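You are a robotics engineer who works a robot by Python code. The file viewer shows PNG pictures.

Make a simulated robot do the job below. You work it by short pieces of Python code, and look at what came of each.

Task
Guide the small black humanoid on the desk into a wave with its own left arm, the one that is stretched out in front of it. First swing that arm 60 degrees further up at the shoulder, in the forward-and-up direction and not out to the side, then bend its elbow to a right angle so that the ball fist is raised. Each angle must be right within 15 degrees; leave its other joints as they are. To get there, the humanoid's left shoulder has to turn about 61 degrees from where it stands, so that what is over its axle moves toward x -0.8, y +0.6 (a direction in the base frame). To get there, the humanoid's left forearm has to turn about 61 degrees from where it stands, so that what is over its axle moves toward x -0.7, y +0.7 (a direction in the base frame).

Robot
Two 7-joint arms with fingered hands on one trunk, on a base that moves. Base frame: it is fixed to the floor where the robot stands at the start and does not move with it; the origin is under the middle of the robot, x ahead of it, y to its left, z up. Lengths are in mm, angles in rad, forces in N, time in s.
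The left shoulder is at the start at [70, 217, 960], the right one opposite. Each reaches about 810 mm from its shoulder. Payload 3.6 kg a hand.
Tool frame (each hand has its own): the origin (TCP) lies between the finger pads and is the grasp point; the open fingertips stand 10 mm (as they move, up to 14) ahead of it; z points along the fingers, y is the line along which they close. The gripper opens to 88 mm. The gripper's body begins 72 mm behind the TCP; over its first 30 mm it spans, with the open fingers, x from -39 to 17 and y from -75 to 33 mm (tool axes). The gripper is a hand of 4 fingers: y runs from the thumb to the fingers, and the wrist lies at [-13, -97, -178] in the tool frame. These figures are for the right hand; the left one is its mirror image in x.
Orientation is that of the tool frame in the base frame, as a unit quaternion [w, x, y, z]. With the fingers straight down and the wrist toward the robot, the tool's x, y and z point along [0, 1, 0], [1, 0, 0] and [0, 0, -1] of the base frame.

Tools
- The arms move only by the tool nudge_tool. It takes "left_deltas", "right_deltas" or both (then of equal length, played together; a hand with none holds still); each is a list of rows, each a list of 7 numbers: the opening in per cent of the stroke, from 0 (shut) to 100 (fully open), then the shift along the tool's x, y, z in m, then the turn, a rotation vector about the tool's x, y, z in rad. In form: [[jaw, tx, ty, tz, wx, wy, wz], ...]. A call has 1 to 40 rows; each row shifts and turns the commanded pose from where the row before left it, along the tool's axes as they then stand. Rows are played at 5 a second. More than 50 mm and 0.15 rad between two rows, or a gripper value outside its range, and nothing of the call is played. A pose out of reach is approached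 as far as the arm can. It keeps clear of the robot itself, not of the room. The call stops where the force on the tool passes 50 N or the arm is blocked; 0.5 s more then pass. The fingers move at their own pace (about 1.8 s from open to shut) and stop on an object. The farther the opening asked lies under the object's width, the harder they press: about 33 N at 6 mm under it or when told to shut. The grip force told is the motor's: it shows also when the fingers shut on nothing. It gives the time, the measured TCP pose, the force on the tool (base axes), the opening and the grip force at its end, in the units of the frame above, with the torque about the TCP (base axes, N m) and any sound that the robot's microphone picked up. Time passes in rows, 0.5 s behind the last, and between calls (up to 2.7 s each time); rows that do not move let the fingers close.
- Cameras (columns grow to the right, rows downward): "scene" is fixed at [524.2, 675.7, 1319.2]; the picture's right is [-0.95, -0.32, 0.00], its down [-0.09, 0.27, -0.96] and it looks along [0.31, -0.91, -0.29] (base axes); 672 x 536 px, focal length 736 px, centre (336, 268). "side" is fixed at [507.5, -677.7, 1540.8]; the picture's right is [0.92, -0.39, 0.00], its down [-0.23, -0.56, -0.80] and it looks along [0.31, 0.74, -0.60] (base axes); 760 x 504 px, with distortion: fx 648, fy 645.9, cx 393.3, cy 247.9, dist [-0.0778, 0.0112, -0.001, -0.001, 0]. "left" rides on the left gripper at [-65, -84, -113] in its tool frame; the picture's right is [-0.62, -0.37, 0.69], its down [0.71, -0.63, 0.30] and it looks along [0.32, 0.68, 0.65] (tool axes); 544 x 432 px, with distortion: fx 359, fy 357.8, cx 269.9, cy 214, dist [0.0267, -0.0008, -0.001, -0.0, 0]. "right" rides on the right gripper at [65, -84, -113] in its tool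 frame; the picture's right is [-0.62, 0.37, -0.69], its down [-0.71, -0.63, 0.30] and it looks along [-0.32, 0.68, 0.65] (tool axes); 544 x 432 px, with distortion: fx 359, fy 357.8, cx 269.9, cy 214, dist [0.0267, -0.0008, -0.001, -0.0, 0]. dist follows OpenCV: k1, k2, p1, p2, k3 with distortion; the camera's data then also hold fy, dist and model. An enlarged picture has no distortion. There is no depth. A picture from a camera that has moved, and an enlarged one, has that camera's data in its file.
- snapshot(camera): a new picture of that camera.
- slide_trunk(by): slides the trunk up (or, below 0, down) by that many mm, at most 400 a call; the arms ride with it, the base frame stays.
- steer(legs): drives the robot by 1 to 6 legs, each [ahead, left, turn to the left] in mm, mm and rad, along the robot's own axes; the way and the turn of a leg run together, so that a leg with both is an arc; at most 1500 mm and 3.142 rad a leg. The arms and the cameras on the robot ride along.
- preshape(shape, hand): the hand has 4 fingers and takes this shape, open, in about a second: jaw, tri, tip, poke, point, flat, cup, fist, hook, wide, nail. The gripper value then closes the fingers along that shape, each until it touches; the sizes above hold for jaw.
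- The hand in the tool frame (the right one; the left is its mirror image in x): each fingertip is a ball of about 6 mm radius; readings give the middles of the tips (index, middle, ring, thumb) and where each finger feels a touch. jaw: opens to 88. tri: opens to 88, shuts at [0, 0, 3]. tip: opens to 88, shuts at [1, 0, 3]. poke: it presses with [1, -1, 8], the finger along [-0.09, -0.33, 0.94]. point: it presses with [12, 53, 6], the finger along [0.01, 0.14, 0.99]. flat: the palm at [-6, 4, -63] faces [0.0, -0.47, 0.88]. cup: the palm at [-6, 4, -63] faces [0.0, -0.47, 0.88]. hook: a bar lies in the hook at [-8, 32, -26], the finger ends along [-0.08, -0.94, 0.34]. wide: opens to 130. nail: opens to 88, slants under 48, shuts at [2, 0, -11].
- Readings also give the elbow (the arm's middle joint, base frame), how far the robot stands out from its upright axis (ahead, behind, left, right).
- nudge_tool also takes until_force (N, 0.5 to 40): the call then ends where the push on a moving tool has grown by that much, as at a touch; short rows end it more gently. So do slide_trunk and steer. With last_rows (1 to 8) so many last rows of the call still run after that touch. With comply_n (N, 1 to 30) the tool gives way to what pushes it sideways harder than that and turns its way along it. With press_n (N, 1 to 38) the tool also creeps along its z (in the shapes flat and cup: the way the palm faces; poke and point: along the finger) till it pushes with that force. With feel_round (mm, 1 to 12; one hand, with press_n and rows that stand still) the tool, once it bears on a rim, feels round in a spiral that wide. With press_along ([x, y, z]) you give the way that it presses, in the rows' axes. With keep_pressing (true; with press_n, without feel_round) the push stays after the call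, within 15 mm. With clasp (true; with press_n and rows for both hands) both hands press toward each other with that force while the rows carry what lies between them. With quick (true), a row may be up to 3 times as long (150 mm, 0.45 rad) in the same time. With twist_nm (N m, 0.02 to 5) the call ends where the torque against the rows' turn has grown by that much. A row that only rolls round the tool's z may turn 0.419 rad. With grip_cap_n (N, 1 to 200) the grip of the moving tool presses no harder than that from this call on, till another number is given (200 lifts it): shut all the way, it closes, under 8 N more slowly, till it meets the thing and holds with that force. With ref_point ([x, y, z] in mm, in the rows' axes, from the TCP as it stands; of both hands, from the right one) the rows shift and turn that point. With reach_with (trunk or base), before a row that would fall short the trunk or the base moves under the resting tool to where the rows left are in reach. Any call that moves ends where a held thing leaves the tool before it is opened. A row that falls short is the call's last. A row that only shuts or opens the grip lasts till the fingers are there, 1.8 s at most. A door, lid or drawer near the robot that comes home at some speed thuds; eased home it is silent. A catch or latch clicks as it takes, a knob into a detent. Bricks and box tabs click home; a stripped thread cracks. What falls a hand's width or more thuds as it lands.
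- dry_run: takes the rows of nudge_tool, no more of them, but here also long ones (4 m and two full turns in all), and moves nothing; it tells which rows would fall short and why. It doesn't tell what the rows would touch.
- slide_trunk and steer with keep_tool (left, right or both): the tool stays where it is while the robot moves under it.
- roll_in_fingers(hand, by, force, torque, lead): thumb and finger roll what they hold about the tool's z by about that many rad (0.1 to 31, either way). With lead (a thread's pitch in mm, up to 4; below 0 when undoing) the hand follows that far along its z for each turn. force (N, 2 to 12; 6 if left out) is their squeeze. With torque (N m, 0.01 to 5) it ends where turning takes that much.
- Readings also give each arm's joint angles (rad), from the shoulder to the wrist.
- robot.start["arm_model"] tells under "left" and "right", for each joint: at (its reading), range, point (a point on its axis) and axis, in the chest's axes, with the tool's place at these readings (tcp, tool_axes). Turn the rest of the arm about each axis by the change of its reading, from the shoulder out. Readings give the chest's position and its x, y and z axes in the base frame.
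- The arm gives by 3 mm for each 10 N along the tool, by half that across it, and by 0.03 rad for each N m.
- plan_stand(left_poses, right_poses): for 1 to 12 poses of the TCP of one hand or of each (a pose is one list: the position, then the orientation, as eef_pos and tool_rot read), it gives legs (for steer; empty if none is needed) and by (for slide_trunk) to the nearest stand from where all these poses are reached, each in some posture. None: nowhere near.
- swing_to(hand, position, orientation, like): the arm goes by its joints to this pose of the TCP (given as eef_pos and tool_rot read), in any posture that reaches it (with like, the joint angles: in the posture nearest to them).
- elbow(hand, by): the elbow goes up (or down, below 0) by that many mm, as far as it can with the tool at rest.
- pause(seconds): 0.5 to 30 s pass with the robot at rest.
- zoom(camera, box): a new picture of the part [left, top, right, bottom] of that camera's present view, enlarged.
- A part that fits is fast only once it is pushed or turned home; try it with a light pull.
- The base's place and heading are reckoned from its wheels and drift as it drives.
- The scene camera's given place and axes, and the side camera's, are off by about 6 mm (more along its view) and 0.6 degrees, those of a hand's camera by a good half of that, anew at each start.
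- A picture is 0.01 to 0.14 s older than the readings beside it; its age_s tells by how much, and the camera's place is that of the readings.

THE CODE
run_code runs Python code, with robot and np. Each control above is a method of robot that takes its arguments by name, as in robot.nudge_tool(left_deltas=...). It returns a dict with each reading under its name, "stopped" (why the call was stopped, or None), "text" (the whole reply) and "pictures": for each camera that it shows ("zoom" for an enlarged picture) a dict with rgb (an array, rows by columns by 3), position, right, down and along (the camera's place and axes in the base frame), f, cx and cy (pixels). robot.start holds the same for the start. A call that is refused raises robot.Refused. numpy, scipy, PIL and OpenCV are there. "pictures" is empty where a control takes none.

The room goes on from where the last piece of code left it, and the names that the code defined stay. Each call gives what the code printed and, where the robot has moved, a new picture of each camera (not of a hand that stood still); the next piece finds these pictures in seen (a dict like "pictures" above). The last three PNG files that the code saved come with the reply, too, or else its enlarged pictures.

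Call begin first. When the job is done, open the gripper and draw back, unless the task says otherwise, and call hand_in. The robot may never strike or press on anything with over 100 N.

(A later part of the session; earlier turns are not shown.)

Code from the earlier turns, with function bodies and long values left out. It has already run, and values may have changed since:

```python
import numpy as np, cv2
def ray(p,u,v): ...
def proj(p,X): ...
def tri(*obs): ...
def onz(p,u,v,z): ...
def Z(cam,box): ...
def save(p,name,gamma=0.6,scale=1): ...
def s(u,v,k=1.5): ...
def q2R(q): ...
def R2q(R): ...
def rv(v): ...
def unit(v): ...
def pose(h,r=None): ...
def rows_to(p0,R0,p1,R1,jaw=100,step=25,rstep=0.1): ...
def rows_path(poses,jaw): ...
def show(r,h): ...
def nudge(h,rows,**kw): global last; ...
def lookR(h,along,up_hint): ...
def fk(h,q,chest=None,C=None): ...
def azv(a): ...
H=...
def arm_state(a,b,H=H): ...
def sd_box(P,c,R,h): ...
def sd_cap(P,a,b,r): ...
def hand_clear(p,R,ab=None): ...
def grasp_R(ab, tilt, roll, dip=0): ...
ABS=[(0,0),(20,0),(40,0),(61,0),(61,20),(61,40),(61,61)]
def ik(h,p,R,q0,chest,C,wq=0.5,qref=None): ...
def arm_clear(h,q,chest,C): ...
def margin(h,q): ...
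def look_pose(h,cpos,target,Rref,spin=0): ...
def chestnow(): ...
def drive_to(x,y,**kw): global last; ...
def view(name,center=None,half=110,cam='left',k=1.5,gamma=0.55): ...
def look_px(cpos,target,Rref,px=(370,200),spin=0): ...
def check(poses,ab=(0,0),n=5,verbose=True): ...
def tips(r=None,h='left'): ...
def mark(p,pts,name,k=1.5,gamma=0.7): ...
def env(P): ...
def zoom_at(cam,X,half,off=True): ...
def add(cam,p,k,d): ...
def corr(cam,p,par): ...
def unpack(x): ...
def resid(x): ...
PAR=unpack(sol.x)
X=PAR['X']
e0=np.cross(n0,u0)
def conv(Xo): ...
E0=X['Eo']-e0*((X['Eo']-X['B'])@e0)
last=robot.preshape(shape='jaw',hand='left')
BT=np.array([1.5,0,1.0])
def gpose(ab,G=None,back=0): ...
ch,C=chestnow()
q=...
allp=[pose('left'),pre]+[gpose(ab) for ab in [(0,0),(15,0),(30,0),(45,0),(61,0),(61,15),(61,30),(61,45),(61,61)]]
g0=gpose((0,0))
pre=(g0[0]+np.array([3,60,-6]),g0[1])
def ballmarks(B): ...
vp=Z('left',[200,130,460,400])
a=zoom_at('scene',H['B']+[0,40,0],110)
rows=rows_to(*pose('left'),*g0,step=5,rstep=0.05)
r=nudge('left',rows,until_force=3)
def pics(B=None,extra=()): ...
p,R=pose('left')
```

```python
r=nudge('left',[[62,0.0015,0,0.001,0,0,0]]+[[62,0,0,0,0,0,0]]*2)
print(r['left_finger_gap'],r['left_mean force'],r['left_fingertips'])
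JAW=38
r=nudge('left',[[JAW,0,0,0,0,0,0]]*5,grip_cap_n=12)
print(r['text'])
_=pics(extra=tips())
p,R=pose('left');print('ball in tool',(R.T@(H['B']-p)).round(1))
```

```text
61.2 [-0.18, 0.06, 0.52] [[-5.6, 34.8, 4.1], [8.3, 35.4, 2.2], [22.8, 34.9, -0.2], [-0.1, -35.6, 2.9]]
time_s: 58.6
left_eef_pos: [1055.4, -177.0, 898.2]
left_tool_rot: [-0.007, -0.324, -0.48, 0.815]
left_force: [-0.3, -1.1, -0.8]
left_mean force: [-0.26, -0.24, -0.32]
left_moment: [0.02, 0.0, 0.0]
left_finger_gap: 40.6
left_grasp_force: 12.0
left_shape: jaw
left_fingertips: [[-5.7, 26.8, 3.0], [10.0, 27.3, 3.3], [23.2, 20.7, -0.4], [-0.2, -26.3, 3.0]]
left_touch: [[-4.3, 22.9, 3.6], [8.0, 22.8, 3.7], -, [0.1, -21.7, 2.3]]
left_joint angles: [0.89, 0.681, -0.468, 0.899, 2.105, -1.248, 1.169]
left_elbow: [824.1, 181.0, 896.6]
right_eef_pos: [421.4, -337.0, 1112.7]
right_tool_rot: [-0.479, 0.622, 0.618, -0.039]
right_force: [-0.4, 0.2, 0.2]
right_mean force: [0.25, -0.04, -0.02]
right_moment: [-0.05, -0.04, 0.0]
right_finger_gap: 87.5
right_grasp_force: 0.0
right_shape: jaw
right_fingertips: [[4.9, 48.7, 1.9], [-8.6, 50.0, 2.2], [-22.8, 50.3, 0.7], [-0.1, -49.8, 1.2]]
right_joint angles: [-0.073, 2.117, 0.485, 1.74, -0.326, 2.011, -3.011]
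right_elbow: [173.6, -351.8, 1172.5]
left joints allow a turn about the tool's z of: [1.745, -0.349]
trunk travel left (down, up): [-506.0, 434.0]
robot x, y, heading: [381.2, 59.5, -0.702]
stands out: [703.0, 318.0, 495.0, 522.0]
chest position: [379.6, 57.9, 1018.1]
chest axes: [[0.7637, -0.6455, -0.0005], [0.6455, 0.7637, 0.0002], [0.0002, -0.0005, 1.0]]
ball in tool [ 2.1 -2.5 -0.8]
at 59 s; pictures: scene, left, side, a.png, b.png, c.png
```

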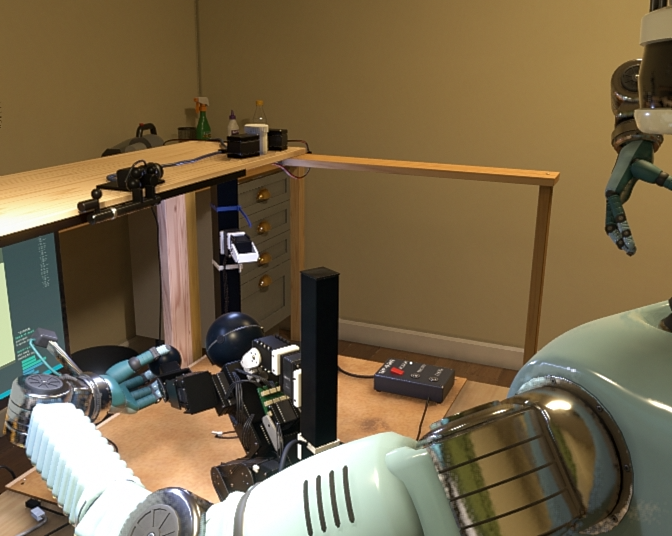

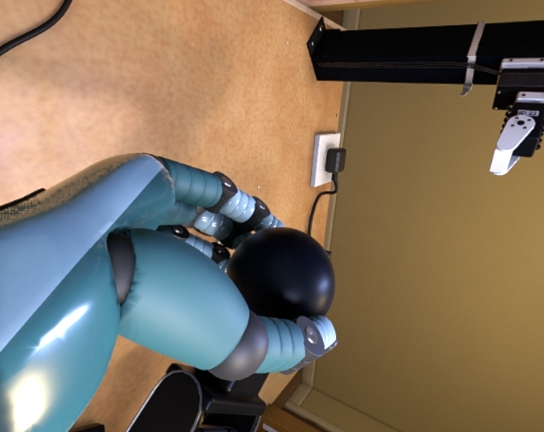

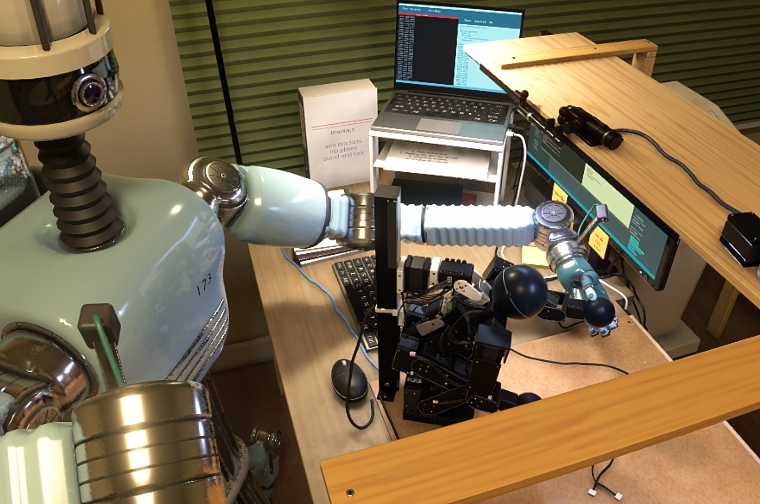

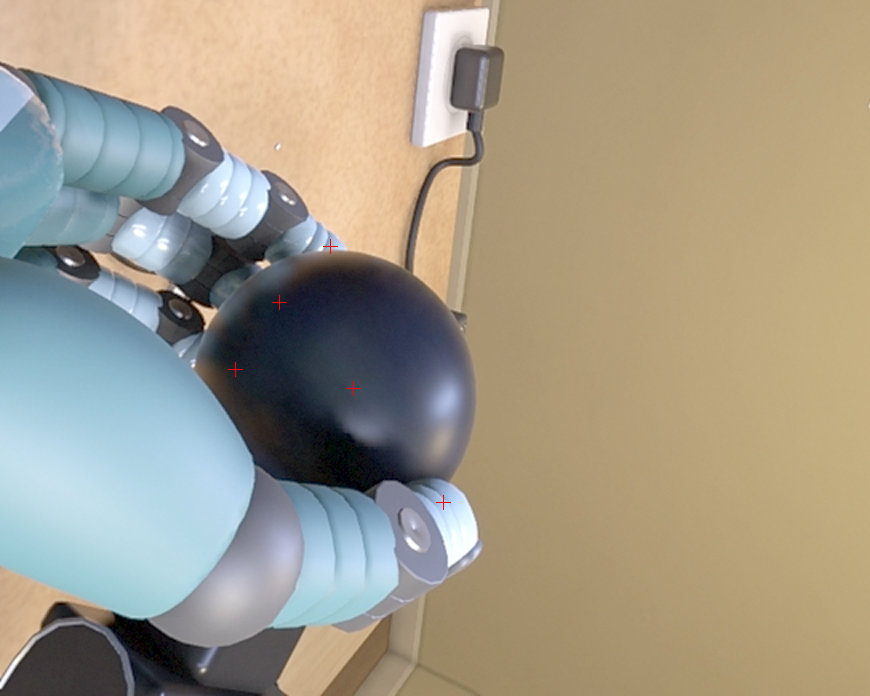

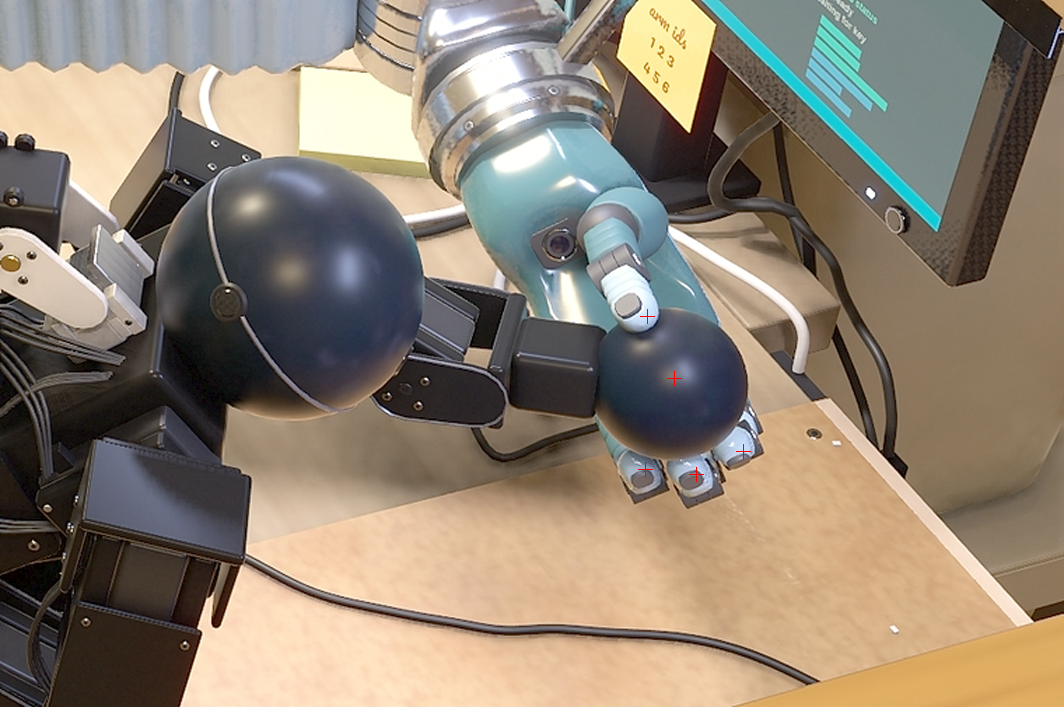

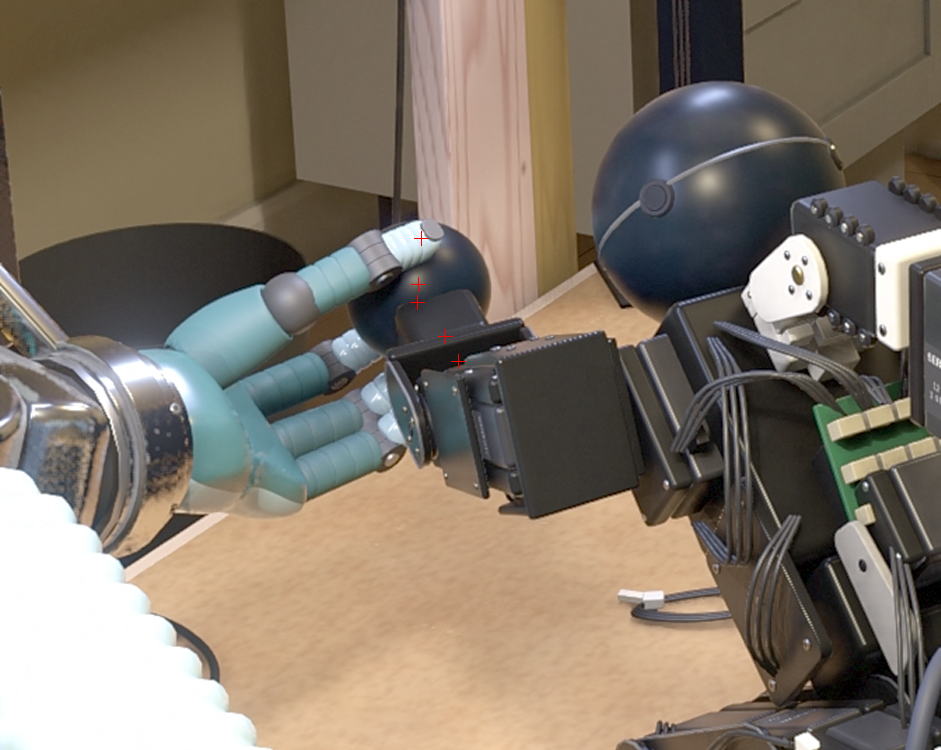

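```python
BT=np.array([1.8,0.3,1.0])
def arc(ab0,ab1,step=2.0):
    n=int(np.ceil(max(abs(ab1[0]-ab0[0]),abs(ab1[1]-ab0[1]))/step))
    ps=[gpose(np.array(ab0)+(np.array(ab1)-np.array(ab0))*k) for k in np.linspace(0,1,n+1)]
    ps[0]=pose('left')
    return rows_path(ps,JAW)
def rep(r):
    show(r,'left');print('  touch',r.get('left_touch'),'mean F',r.get('left_mean force'))
    print('  arm clear',arm_clear('left',r['left_joint angles'],*chestnow()))
r=nudge('left',arc((0,0),(18,0))+[[JAW,0,0,0,0,0,0]]*3,until_force=12);rep(r)
def feats(ab):
    Ra=rv(-H['l']*np.radians(ab[0]));E,B,Rf=arm_state(*ab)
    return B,[H['S']+Ra@(X[k]-H['S']) for k in ('Eo','p1','p2','p3','p4','c1','c2','c3','r1','r2','r3','r4')]+[H['S']+Ra@(E0-23.4*e0-H['S']),X['Hd']]
_=pics(*feats((18,0)))
```

```text
t 61.4 stopped None
  left eef_pos [1053.8, -171.1, 945.6]
  left tool_rot [-0.095, -0.425, -0.401, 0.806]
  left force [4.0, -5.7, -1.9]
  left moment [-0.03, -0.07, 0.04]
  left finger_gap 39.7
  left grasp_force 12.6
  left joint angles [0.887, 0.67, -0.368, 0.953, 2.124, -1.22, 0.932]
  left elbow [824.1, 181.0, 896.6]
  base [381.2, 59.5, -0.702] chest [380.7, 57.6, 1016.3] out [709.0, 318.0, 497.0, 522.0]
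  touch [[-4.4, 23.6, 4.1], [7.5, 24.4, 3.7], [20.6, 16.9, 0.2], [0.2, -22.0, 2.2]] mean F [3.07, -5.06, -1.57]
  arm clear ('monitor', 41, array([826., 181., 896.]))
at 61 s; pictures: scene, left, side, a.png, b.png, c.png
```

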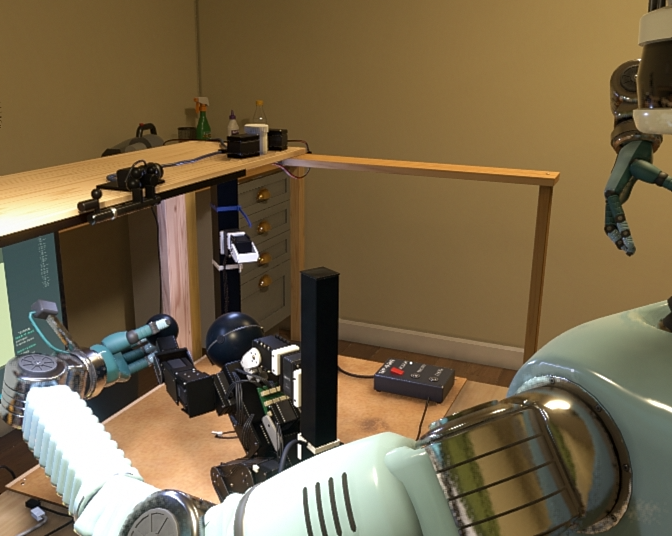

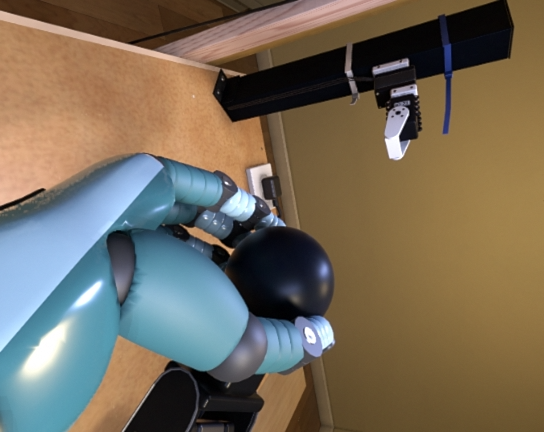

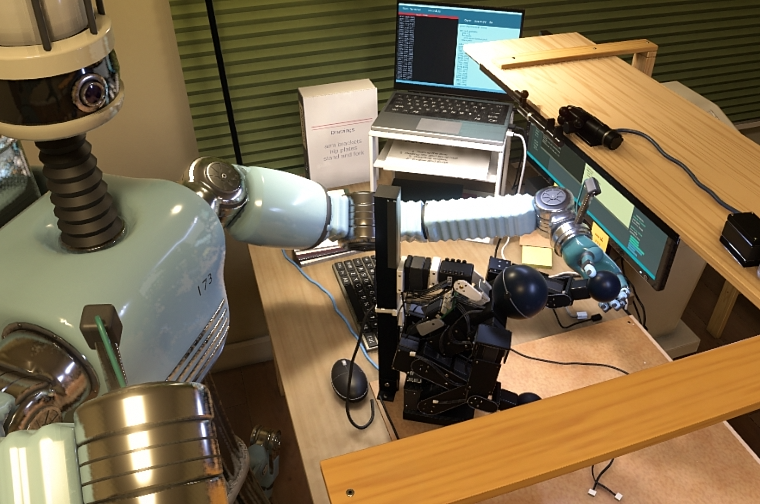

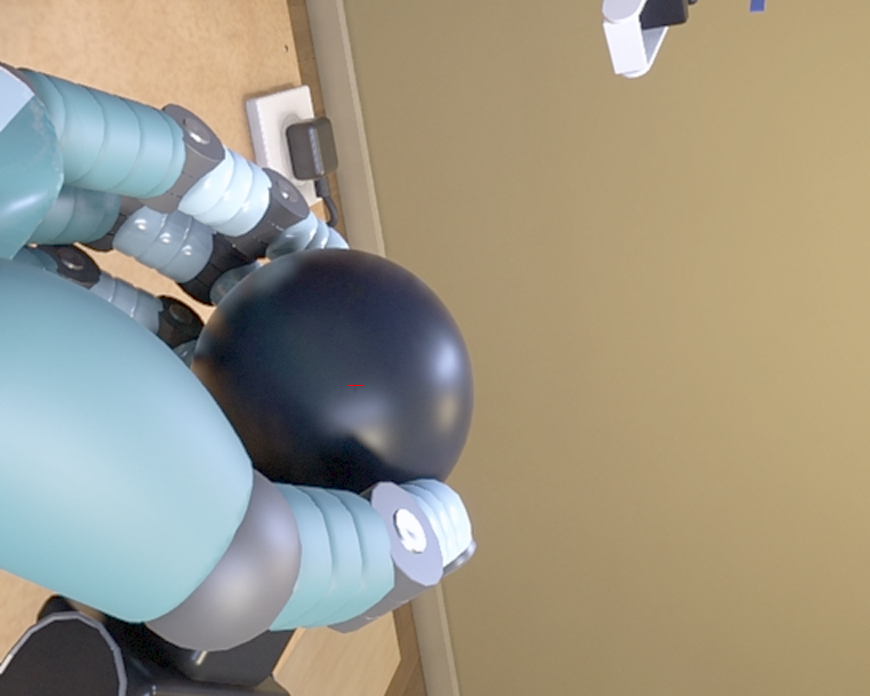

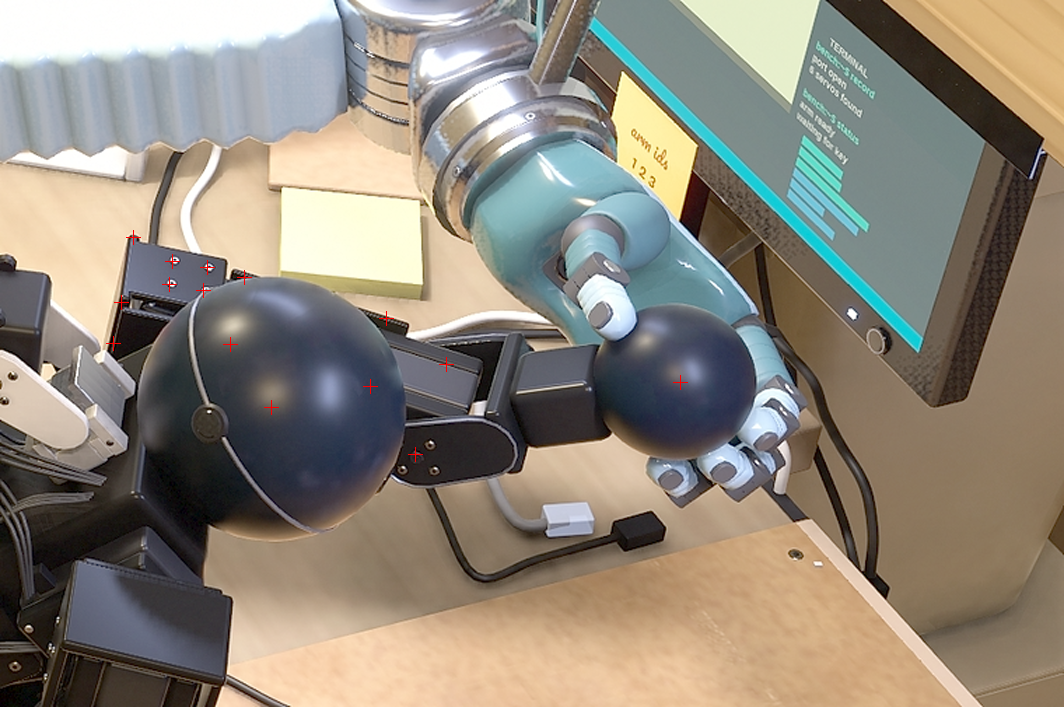

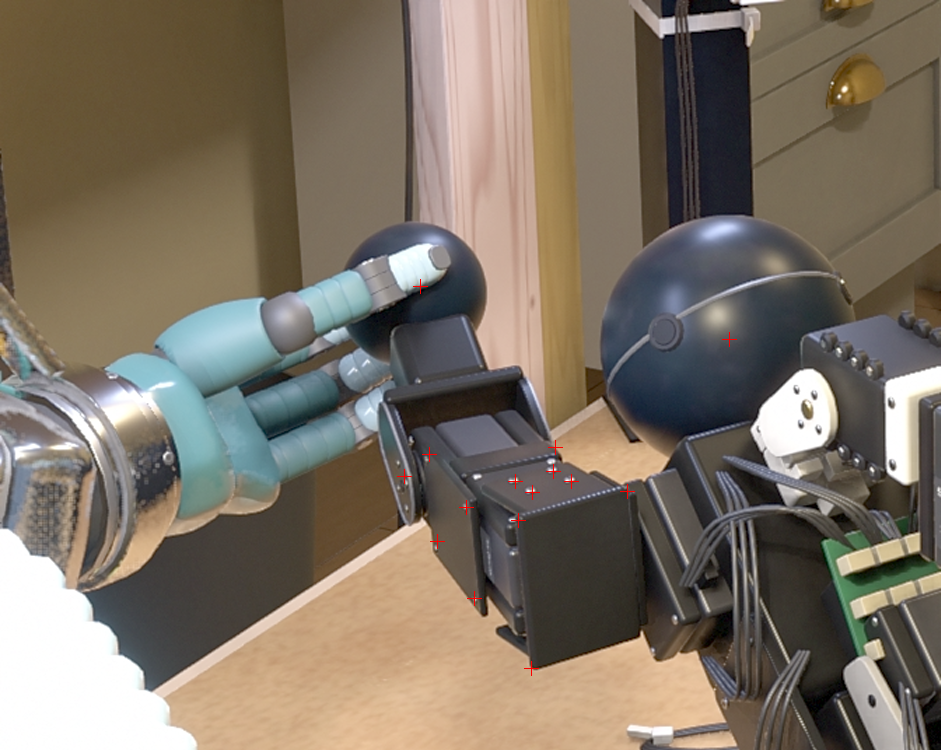

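```python
BT=np.array([2.7,0.3,0.8])
r=nudge('left',arc((18,0),(40,0))+[[JAW,0,0,0,0,0,0]]*3,until_force=12);rep(r)
print(hand_clear(*pose('left'),(40,0)))
_=pics(*feats((40,0)))
```

```text
t 64.6 stopped None
  left eef_pos [1034.4, -159.4, 1001.2]
  left tool_rot [-0.203, -0.535, -0.29, 0.767]
  left force [2.3, -2.1, -1.5]
  left moment [-0.1, -0.07, 0.0]
  left finger_gap 39.6
  left grasp_force 12.0
  left joint angles [0.843, 0.681, -0.265, 1.087, 2.199, -1.173, 0.644]
  left elbow [822.7, 191.6, 888.6]
  base [381.2, 59.5, -0.702] chest [380.7, 58.4, 1016.4] out [697.0, 318.0, 493.0, 522.0]
  touch [[-4.0, 22.7, 3.9], [7.8, 23.6, 2.1], [19.8, 17.0, -1.0], [1.3, -21.7, 2.0]] mean F [2.34, -1.47, -1.8]
  arm clear ('monitor', 52, array([823., 190., 891.]))
{'monitor': 53.19957931127462, 'shelf': 57.245119858334405, 'rod': 93.62826233109388, 'post': 228.79861437306758, 'stand': 153.37087461880083, 'desk': 169.6551284856224, 'head': 60.97698729867449, 'torso': 87.80695125389406, 'mount': 132.57369094418516, 'upper': 29.946004865204344, 'fore': 17.549733684630503}
at 65 s; pictures: scene, left, side, a.png, b.png, c.png
```

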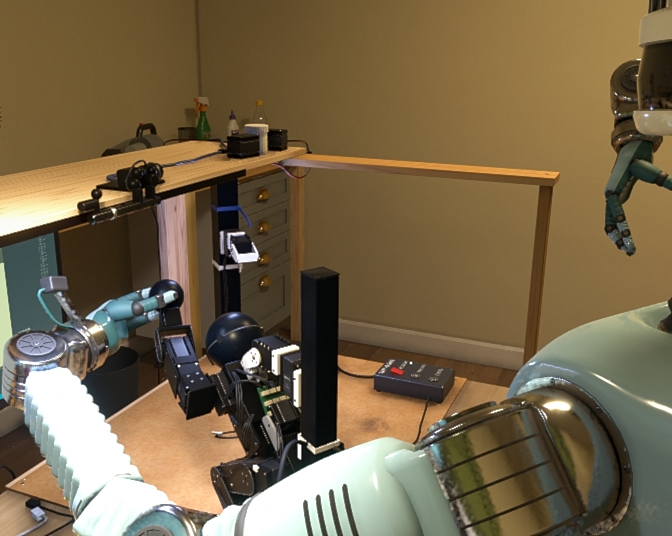

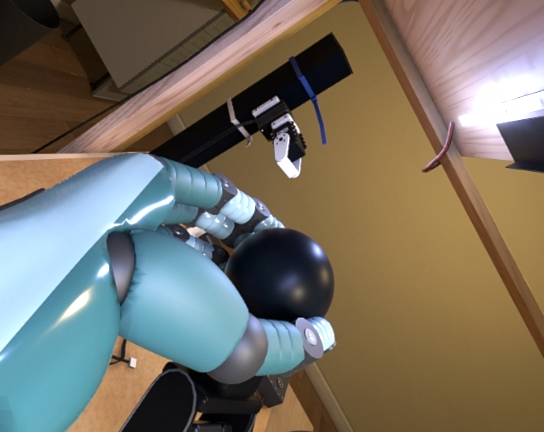

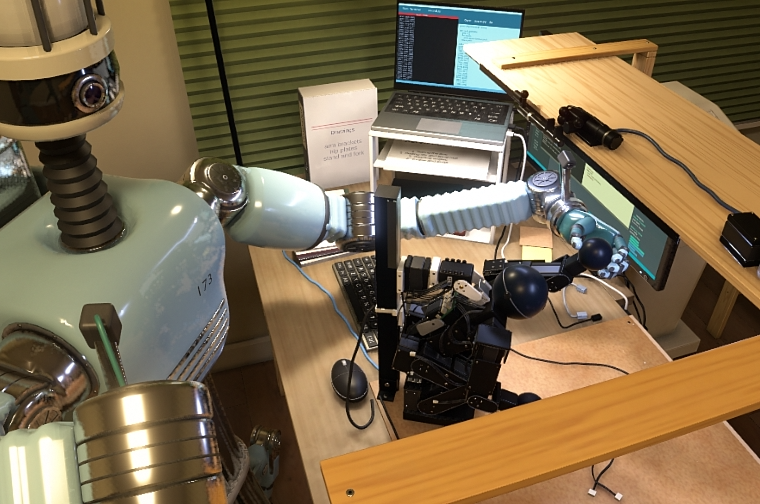

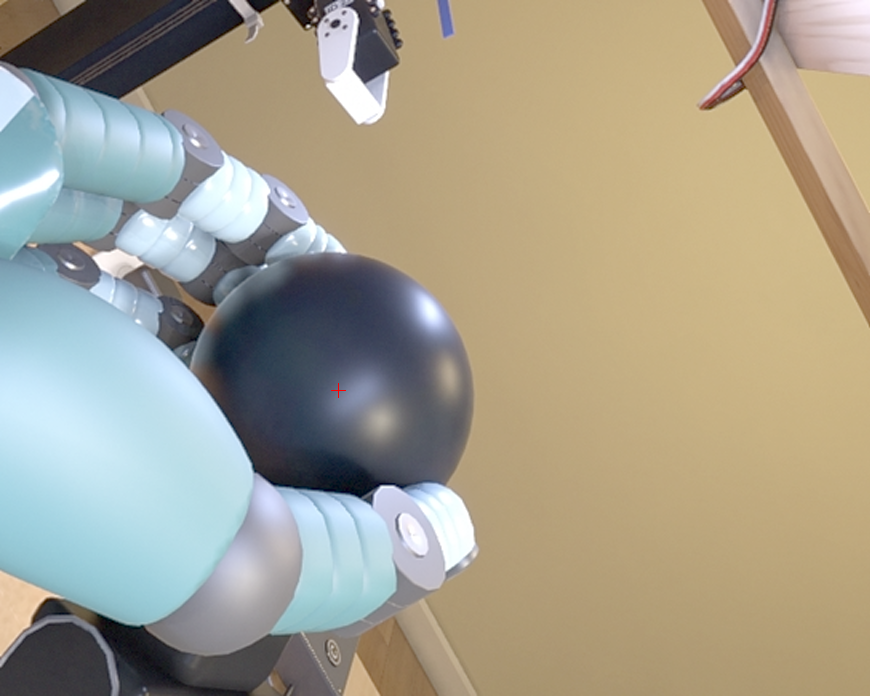

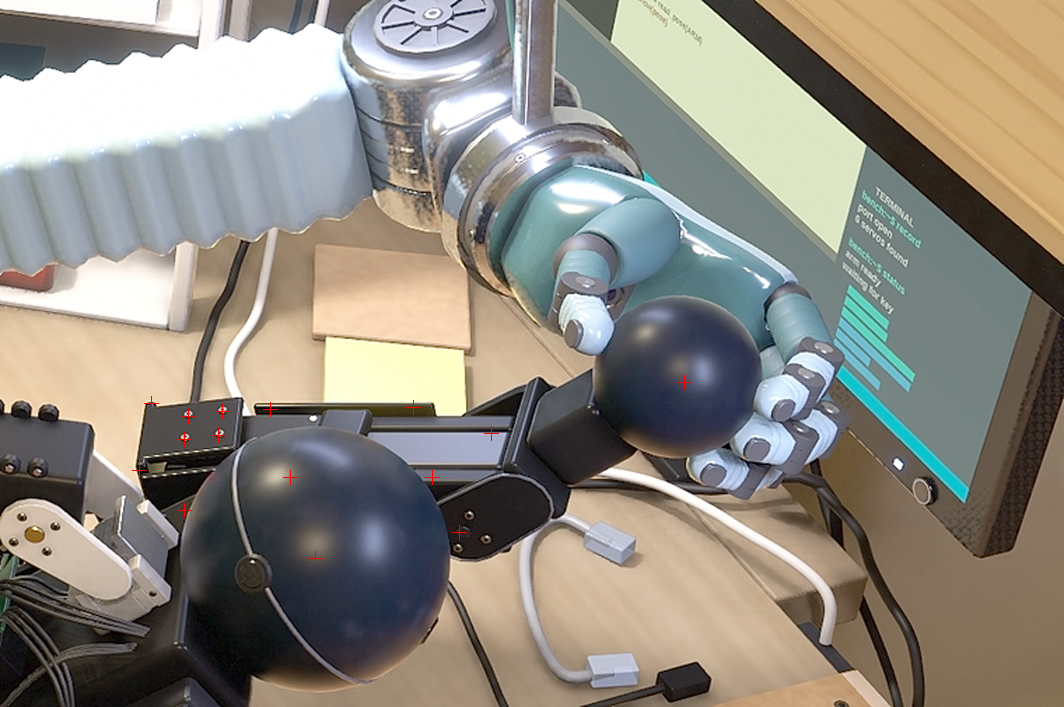

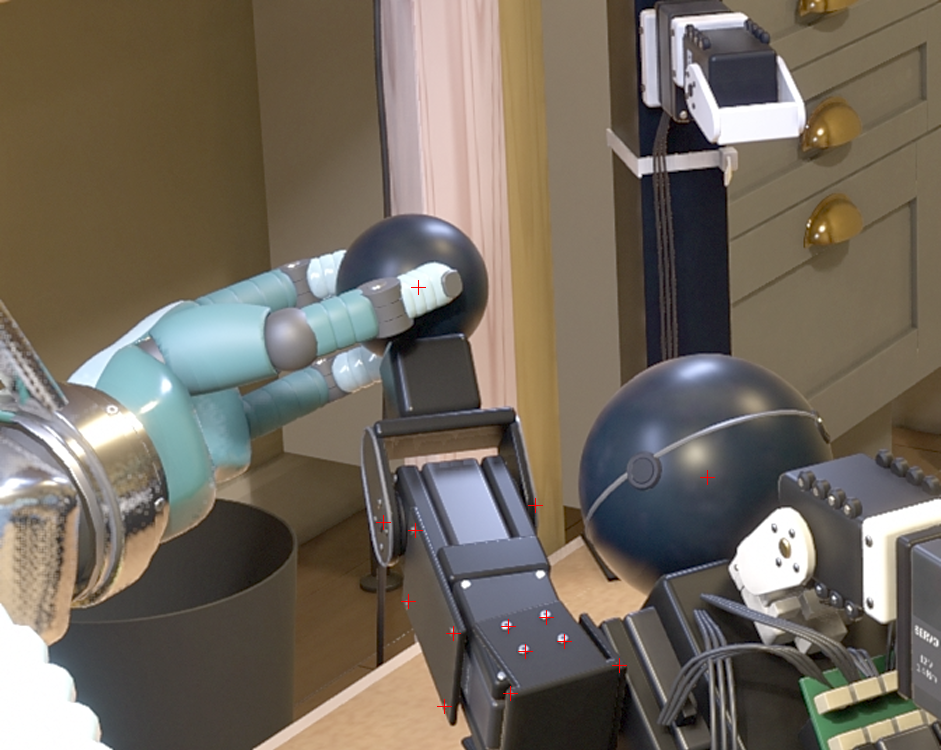

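```python
for a in (50,60.5): 
    c=hand_clear(*gpose((a,0)),(a,0));print(a,{k:round(v) for k,v in c.items()})
r=nudge('left',arc((40,0),(60.5,0))+[[JAW,0,0,0,0,0,0]]*3,until_force=8);rep(r)
Z1=pics(*feats((60.5,0)))
```

```text
50 {'monitor': 60, 'shelf': 44, 'rod': 71, 'post': 214, 'stand': 150, 'desk': 180, 'head': 61, 'torso': 87, 'mount': 126, 'upper': 30, 'fore': 17}
60.5 {'monitor': 70, 'shelf': 35, 'rod': 50, 'post': 196, 'stand': 146, 'desk': 189, 'head': 62, 'torso': 86, 'mount': 117, 'upper': 30, 'fore': 17}
t 67.8 stopped None
  left eef_pos [1004.4, -138.2, 1040.9]
  left tool_rot [-0.297, -0.614, -0.173, 0.71]
  left force [1.6, -0.4, -1.8]
  left moment [-0.12, -0.06, 0.01]
  left finger_gap 39.2
  left grasp_force 12.1
  left joint angles [0.763, 0.653, -0.115, 1.227, 2.248, -1.182, 0.38]
  left elbow [813.8, 190.6, 876.4]
  base [381.2, 59.5, -0.702] chest [380.6, 58.6, 1016.4] out [664.0, 318.0, 489.0, 522.0]
  touch [[-3.1, 21.7, 3.1], [9.2, 21.4, 3.2], [20.1, 17.5, -0.5], [0.3, -23.0, 2.4]] mean F [1.42, -1.03, -3.21]
  arm clear ('monitor', 69, array([814., 193., 876.]))
at 68 s; pictures: scene, left, side, a.png, b.png, c.png
```

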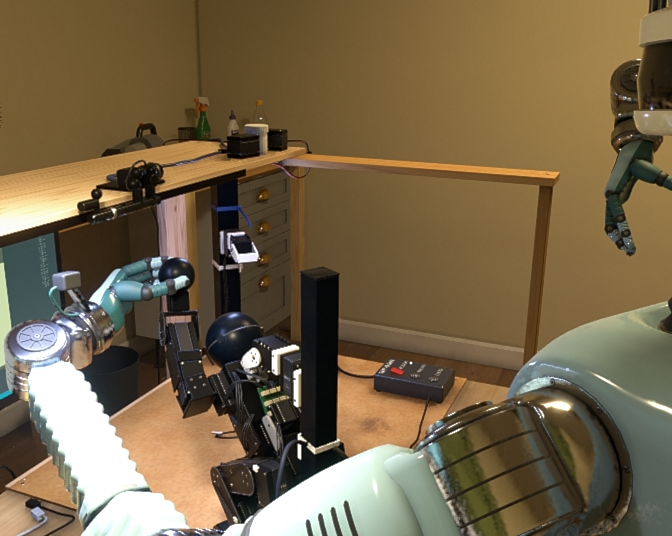

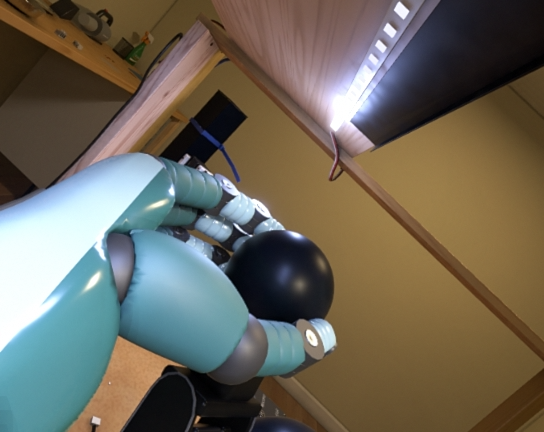

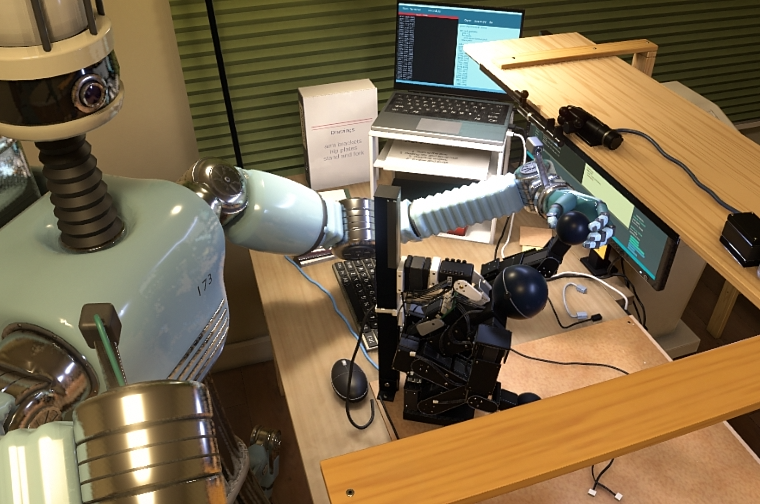

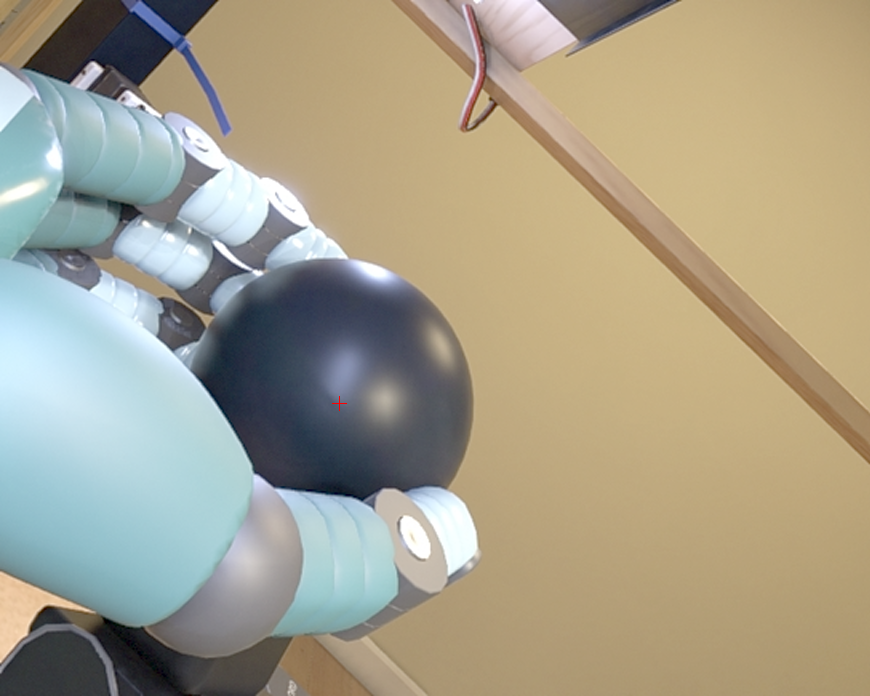

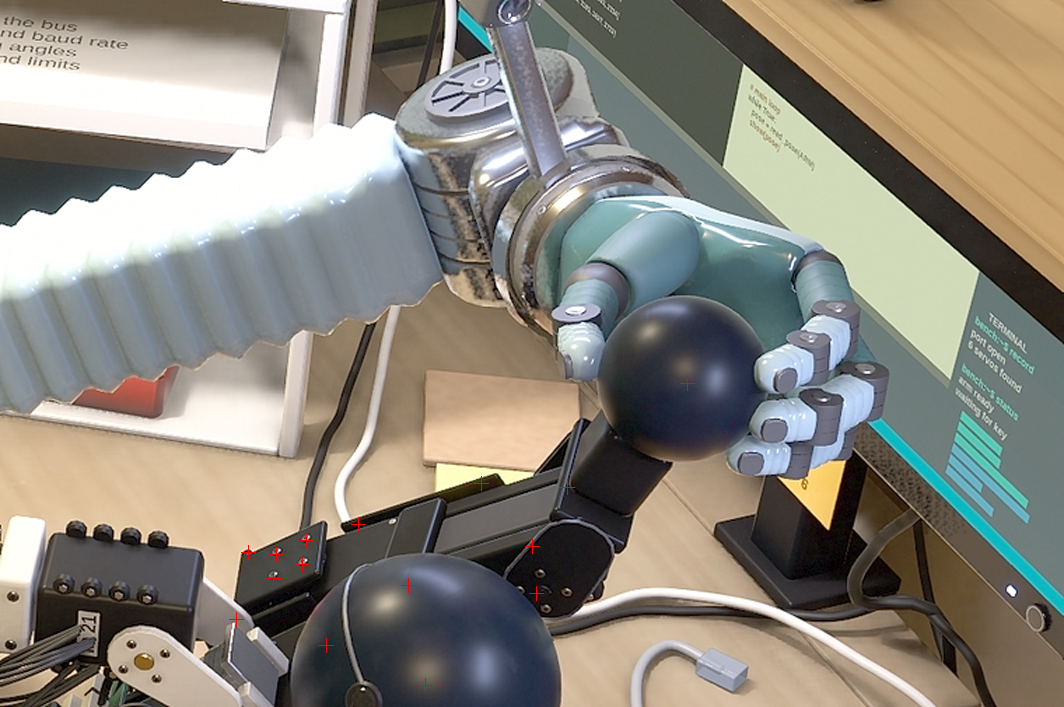

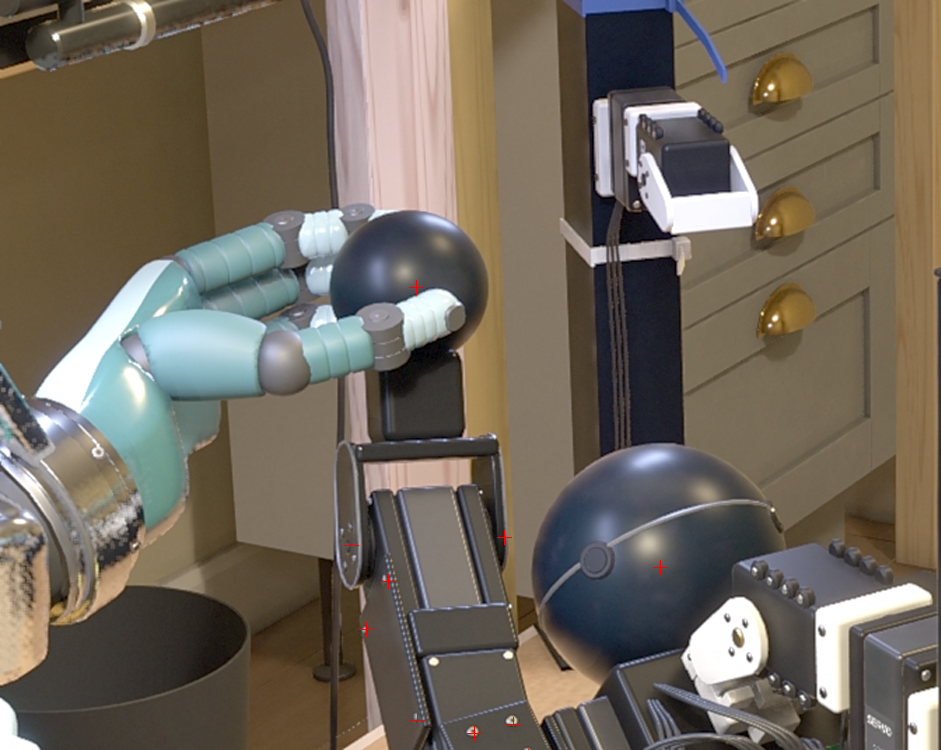

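```python
A1=60.5
r=nudge('left',arc((A1,0),(A1,28))+[[JAW,0,0,0,0,0,0]]*3,until_force=10);rep(r)
_=pics(*feats((A1,28)))
for b in (28,45,61): 
    c=hand_clear(*gpose((A1,b)),(A1,b));print(b,{k:round(v) for k,v in c.items()})
```

```text
t 71.4 stopped None
  left eef_pos [977.5, -112.9, 1049.1]
  left tool_rot [0.396, 0.677, -0.014, -0.62]
  left force [-0.8, -1.9, 3.8]
  left moment [-0.01, 0.06, 0.09]
  left finger_gap 38.6
  left grasp_force 12.4
  left joint angles [0.768, 0.543, 0.005, 1.168, 2.356, -1.388, -0.073]
  left elbow [807.9, 167.9, 865.6]
  base [381.2, 59.5, -0.702] chest [379.7, 58.9, 1014.9] out [632.0, 318.0, 496.0, 522.0]
  touch [[-4.2, 22.5, 2.6], [8.6, 22.5, 2.8], [18.9, 16.7, -1.2], [0.5, -22.4, 2.4]] mean F [0.4, -2.26, 3.4]
  arm clear ('monitor', 63, array([808., 169., 865.]))
28 {'monitor': 63, 'shelf': 49, 'rod': 65, 'post': 175, 'stand': 147, 'desk': 169, 'head': 56, 'torso': 71, 'mount': 99, 'upper': 30, 'fore': 17}
45 {'monitor': 55, 'shelf': 43, 'rod': 48, 'post': 166, 'stand': 151, 'desk': 159, 'head': 54, 'torso': 61, 'mount': 90, 'upper': 27, 'fore': 17}
61 {'monitor': 47, 'shelf': 49, 'rod': 53, 'post': 163, 'stand': 157, 'desk': 152, 'head': 52, 'torso': 53, 'mount': 84, 'upper': 20, 'fore': 17}
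at 71 s; pictures: scene, left, side, a.png, b.png, c.png
```

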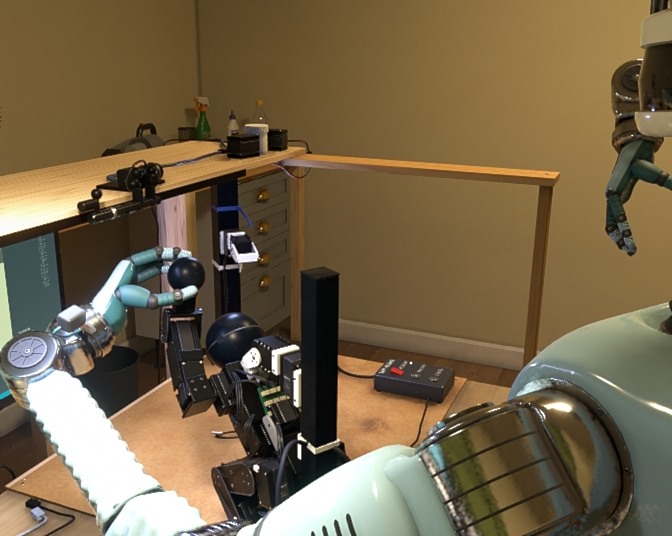

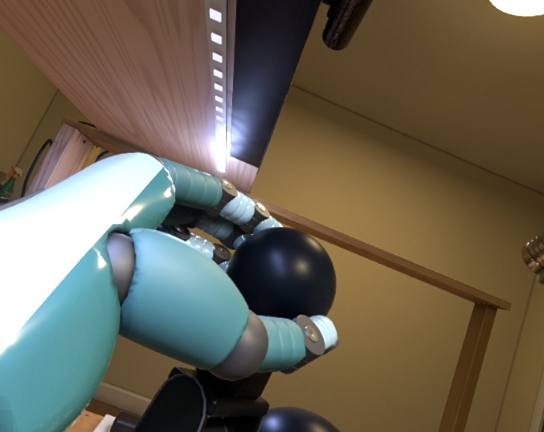

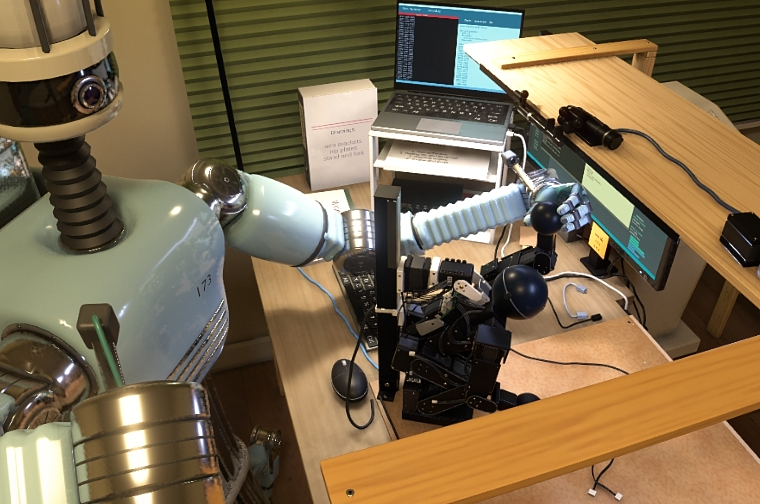

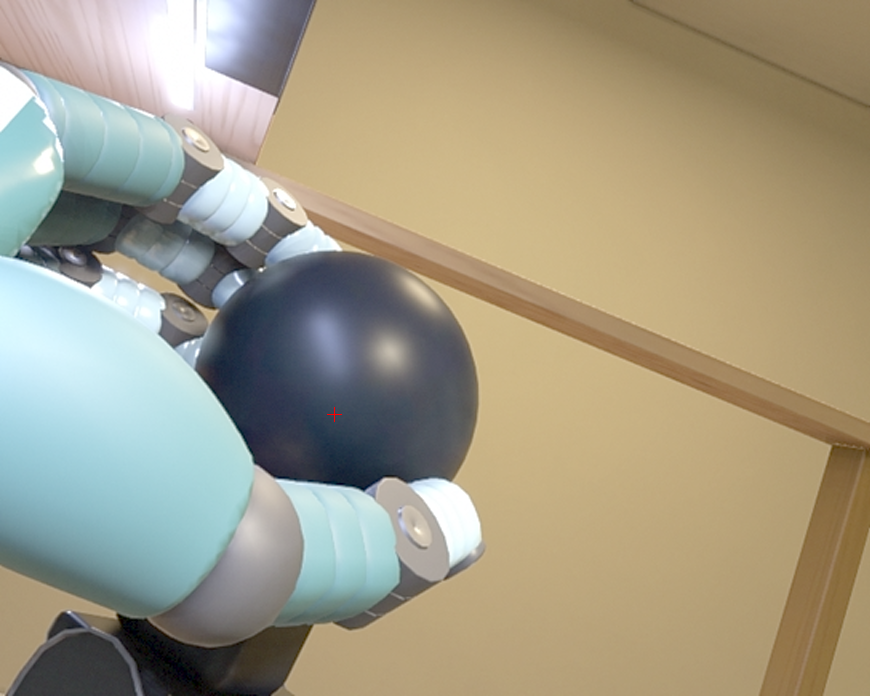

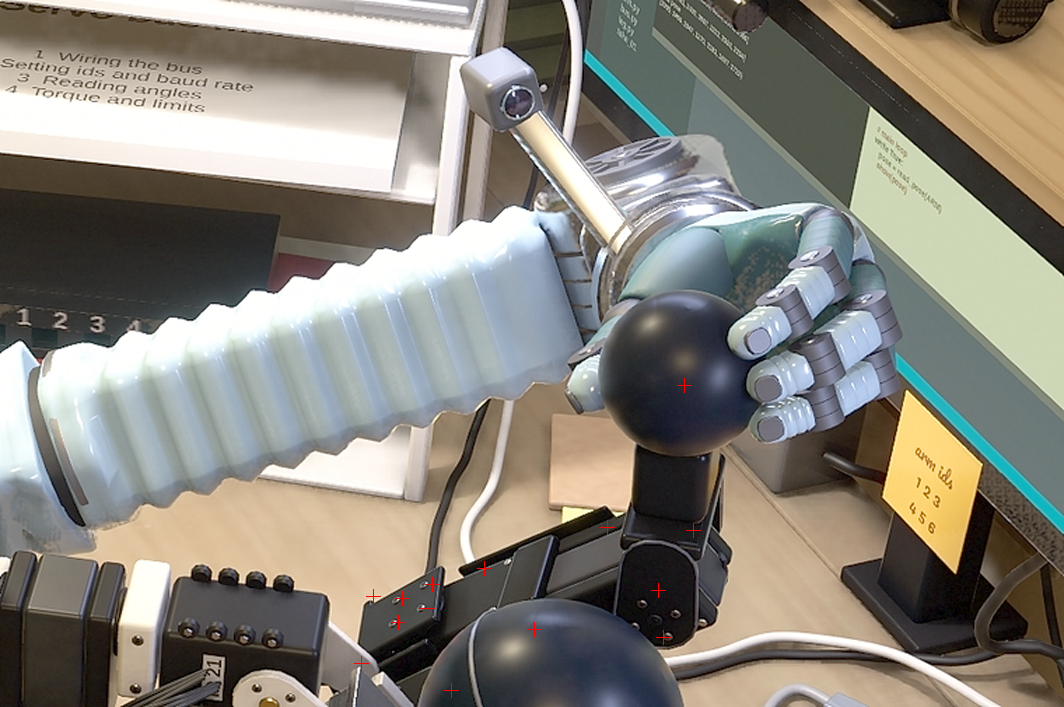

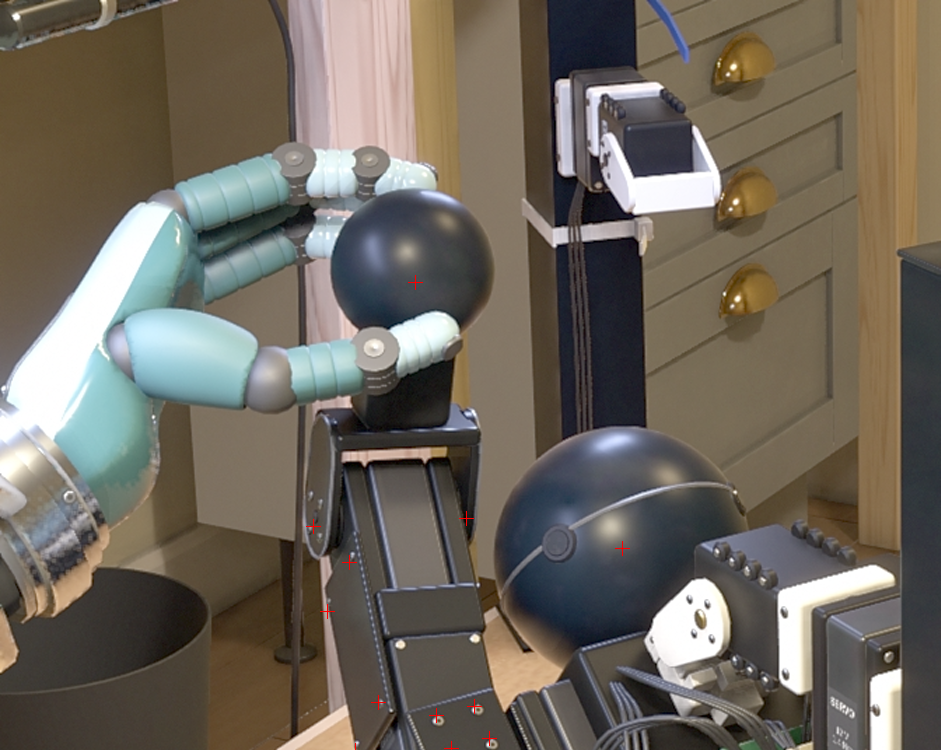

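```python
r=nudge('left',arc((A1,28),(A1,61))+[[JAW,0,0,0,0,0,0]]*3,until_force=10);rep(r)
print('planned',gpose((A1,61))[0].round(1))
Bf,ex=feats((A1,61))
a=zoom_at('side',np.array([965,-90,985.]),75);mark(corr('side',a,PAR),[Bf,*ex],'b.png',k=1.5,gamma=0.55)
b=zoom_at('scene',np.array([965,-90,985.]),110);mark(corr('scene',b,PAR),[Bf,*ex],'c.png',k=1.5,gamma=0.55)
za,zb=a,b
```

```text
t 75.8 stopped None
  left eef_pos [946.5, -80.6, 1026.4]
  left tool_rot [0.493, 0.69, -0.246, -0.469]
  left force [-0.6, 0.0, 3.7]
  left moment [-0.04, -0.04, 0.02]
  left finger_gap 39.1
  left grasp_force 12.1
  left joint angles [0.824, 0.428, 0.11, 1.025, 2.421, -1.759, -0.572]
  left elbow [807.2, 135.8, 866.3]
  base [381.2, 59.5, -0.702] chest [379.3, 59.4, 1014.9] out [621.0, 318.0, 494.0, 522.0]
  touch [[-4.3, 23.5, 2.6], [8.4, 23.3, 3.5], [18.9, 16.5, 0.9], [0.8, -22.1, 1.4]] mean F [-1.21, -0.66, 5.28]
  arm clear ('monitor', 49, array([805., 139., 866.]))
planned [ 949.2  -82.1 1027.7]
at 76 s; pictures: scene, left, side, b.png, c.png
```

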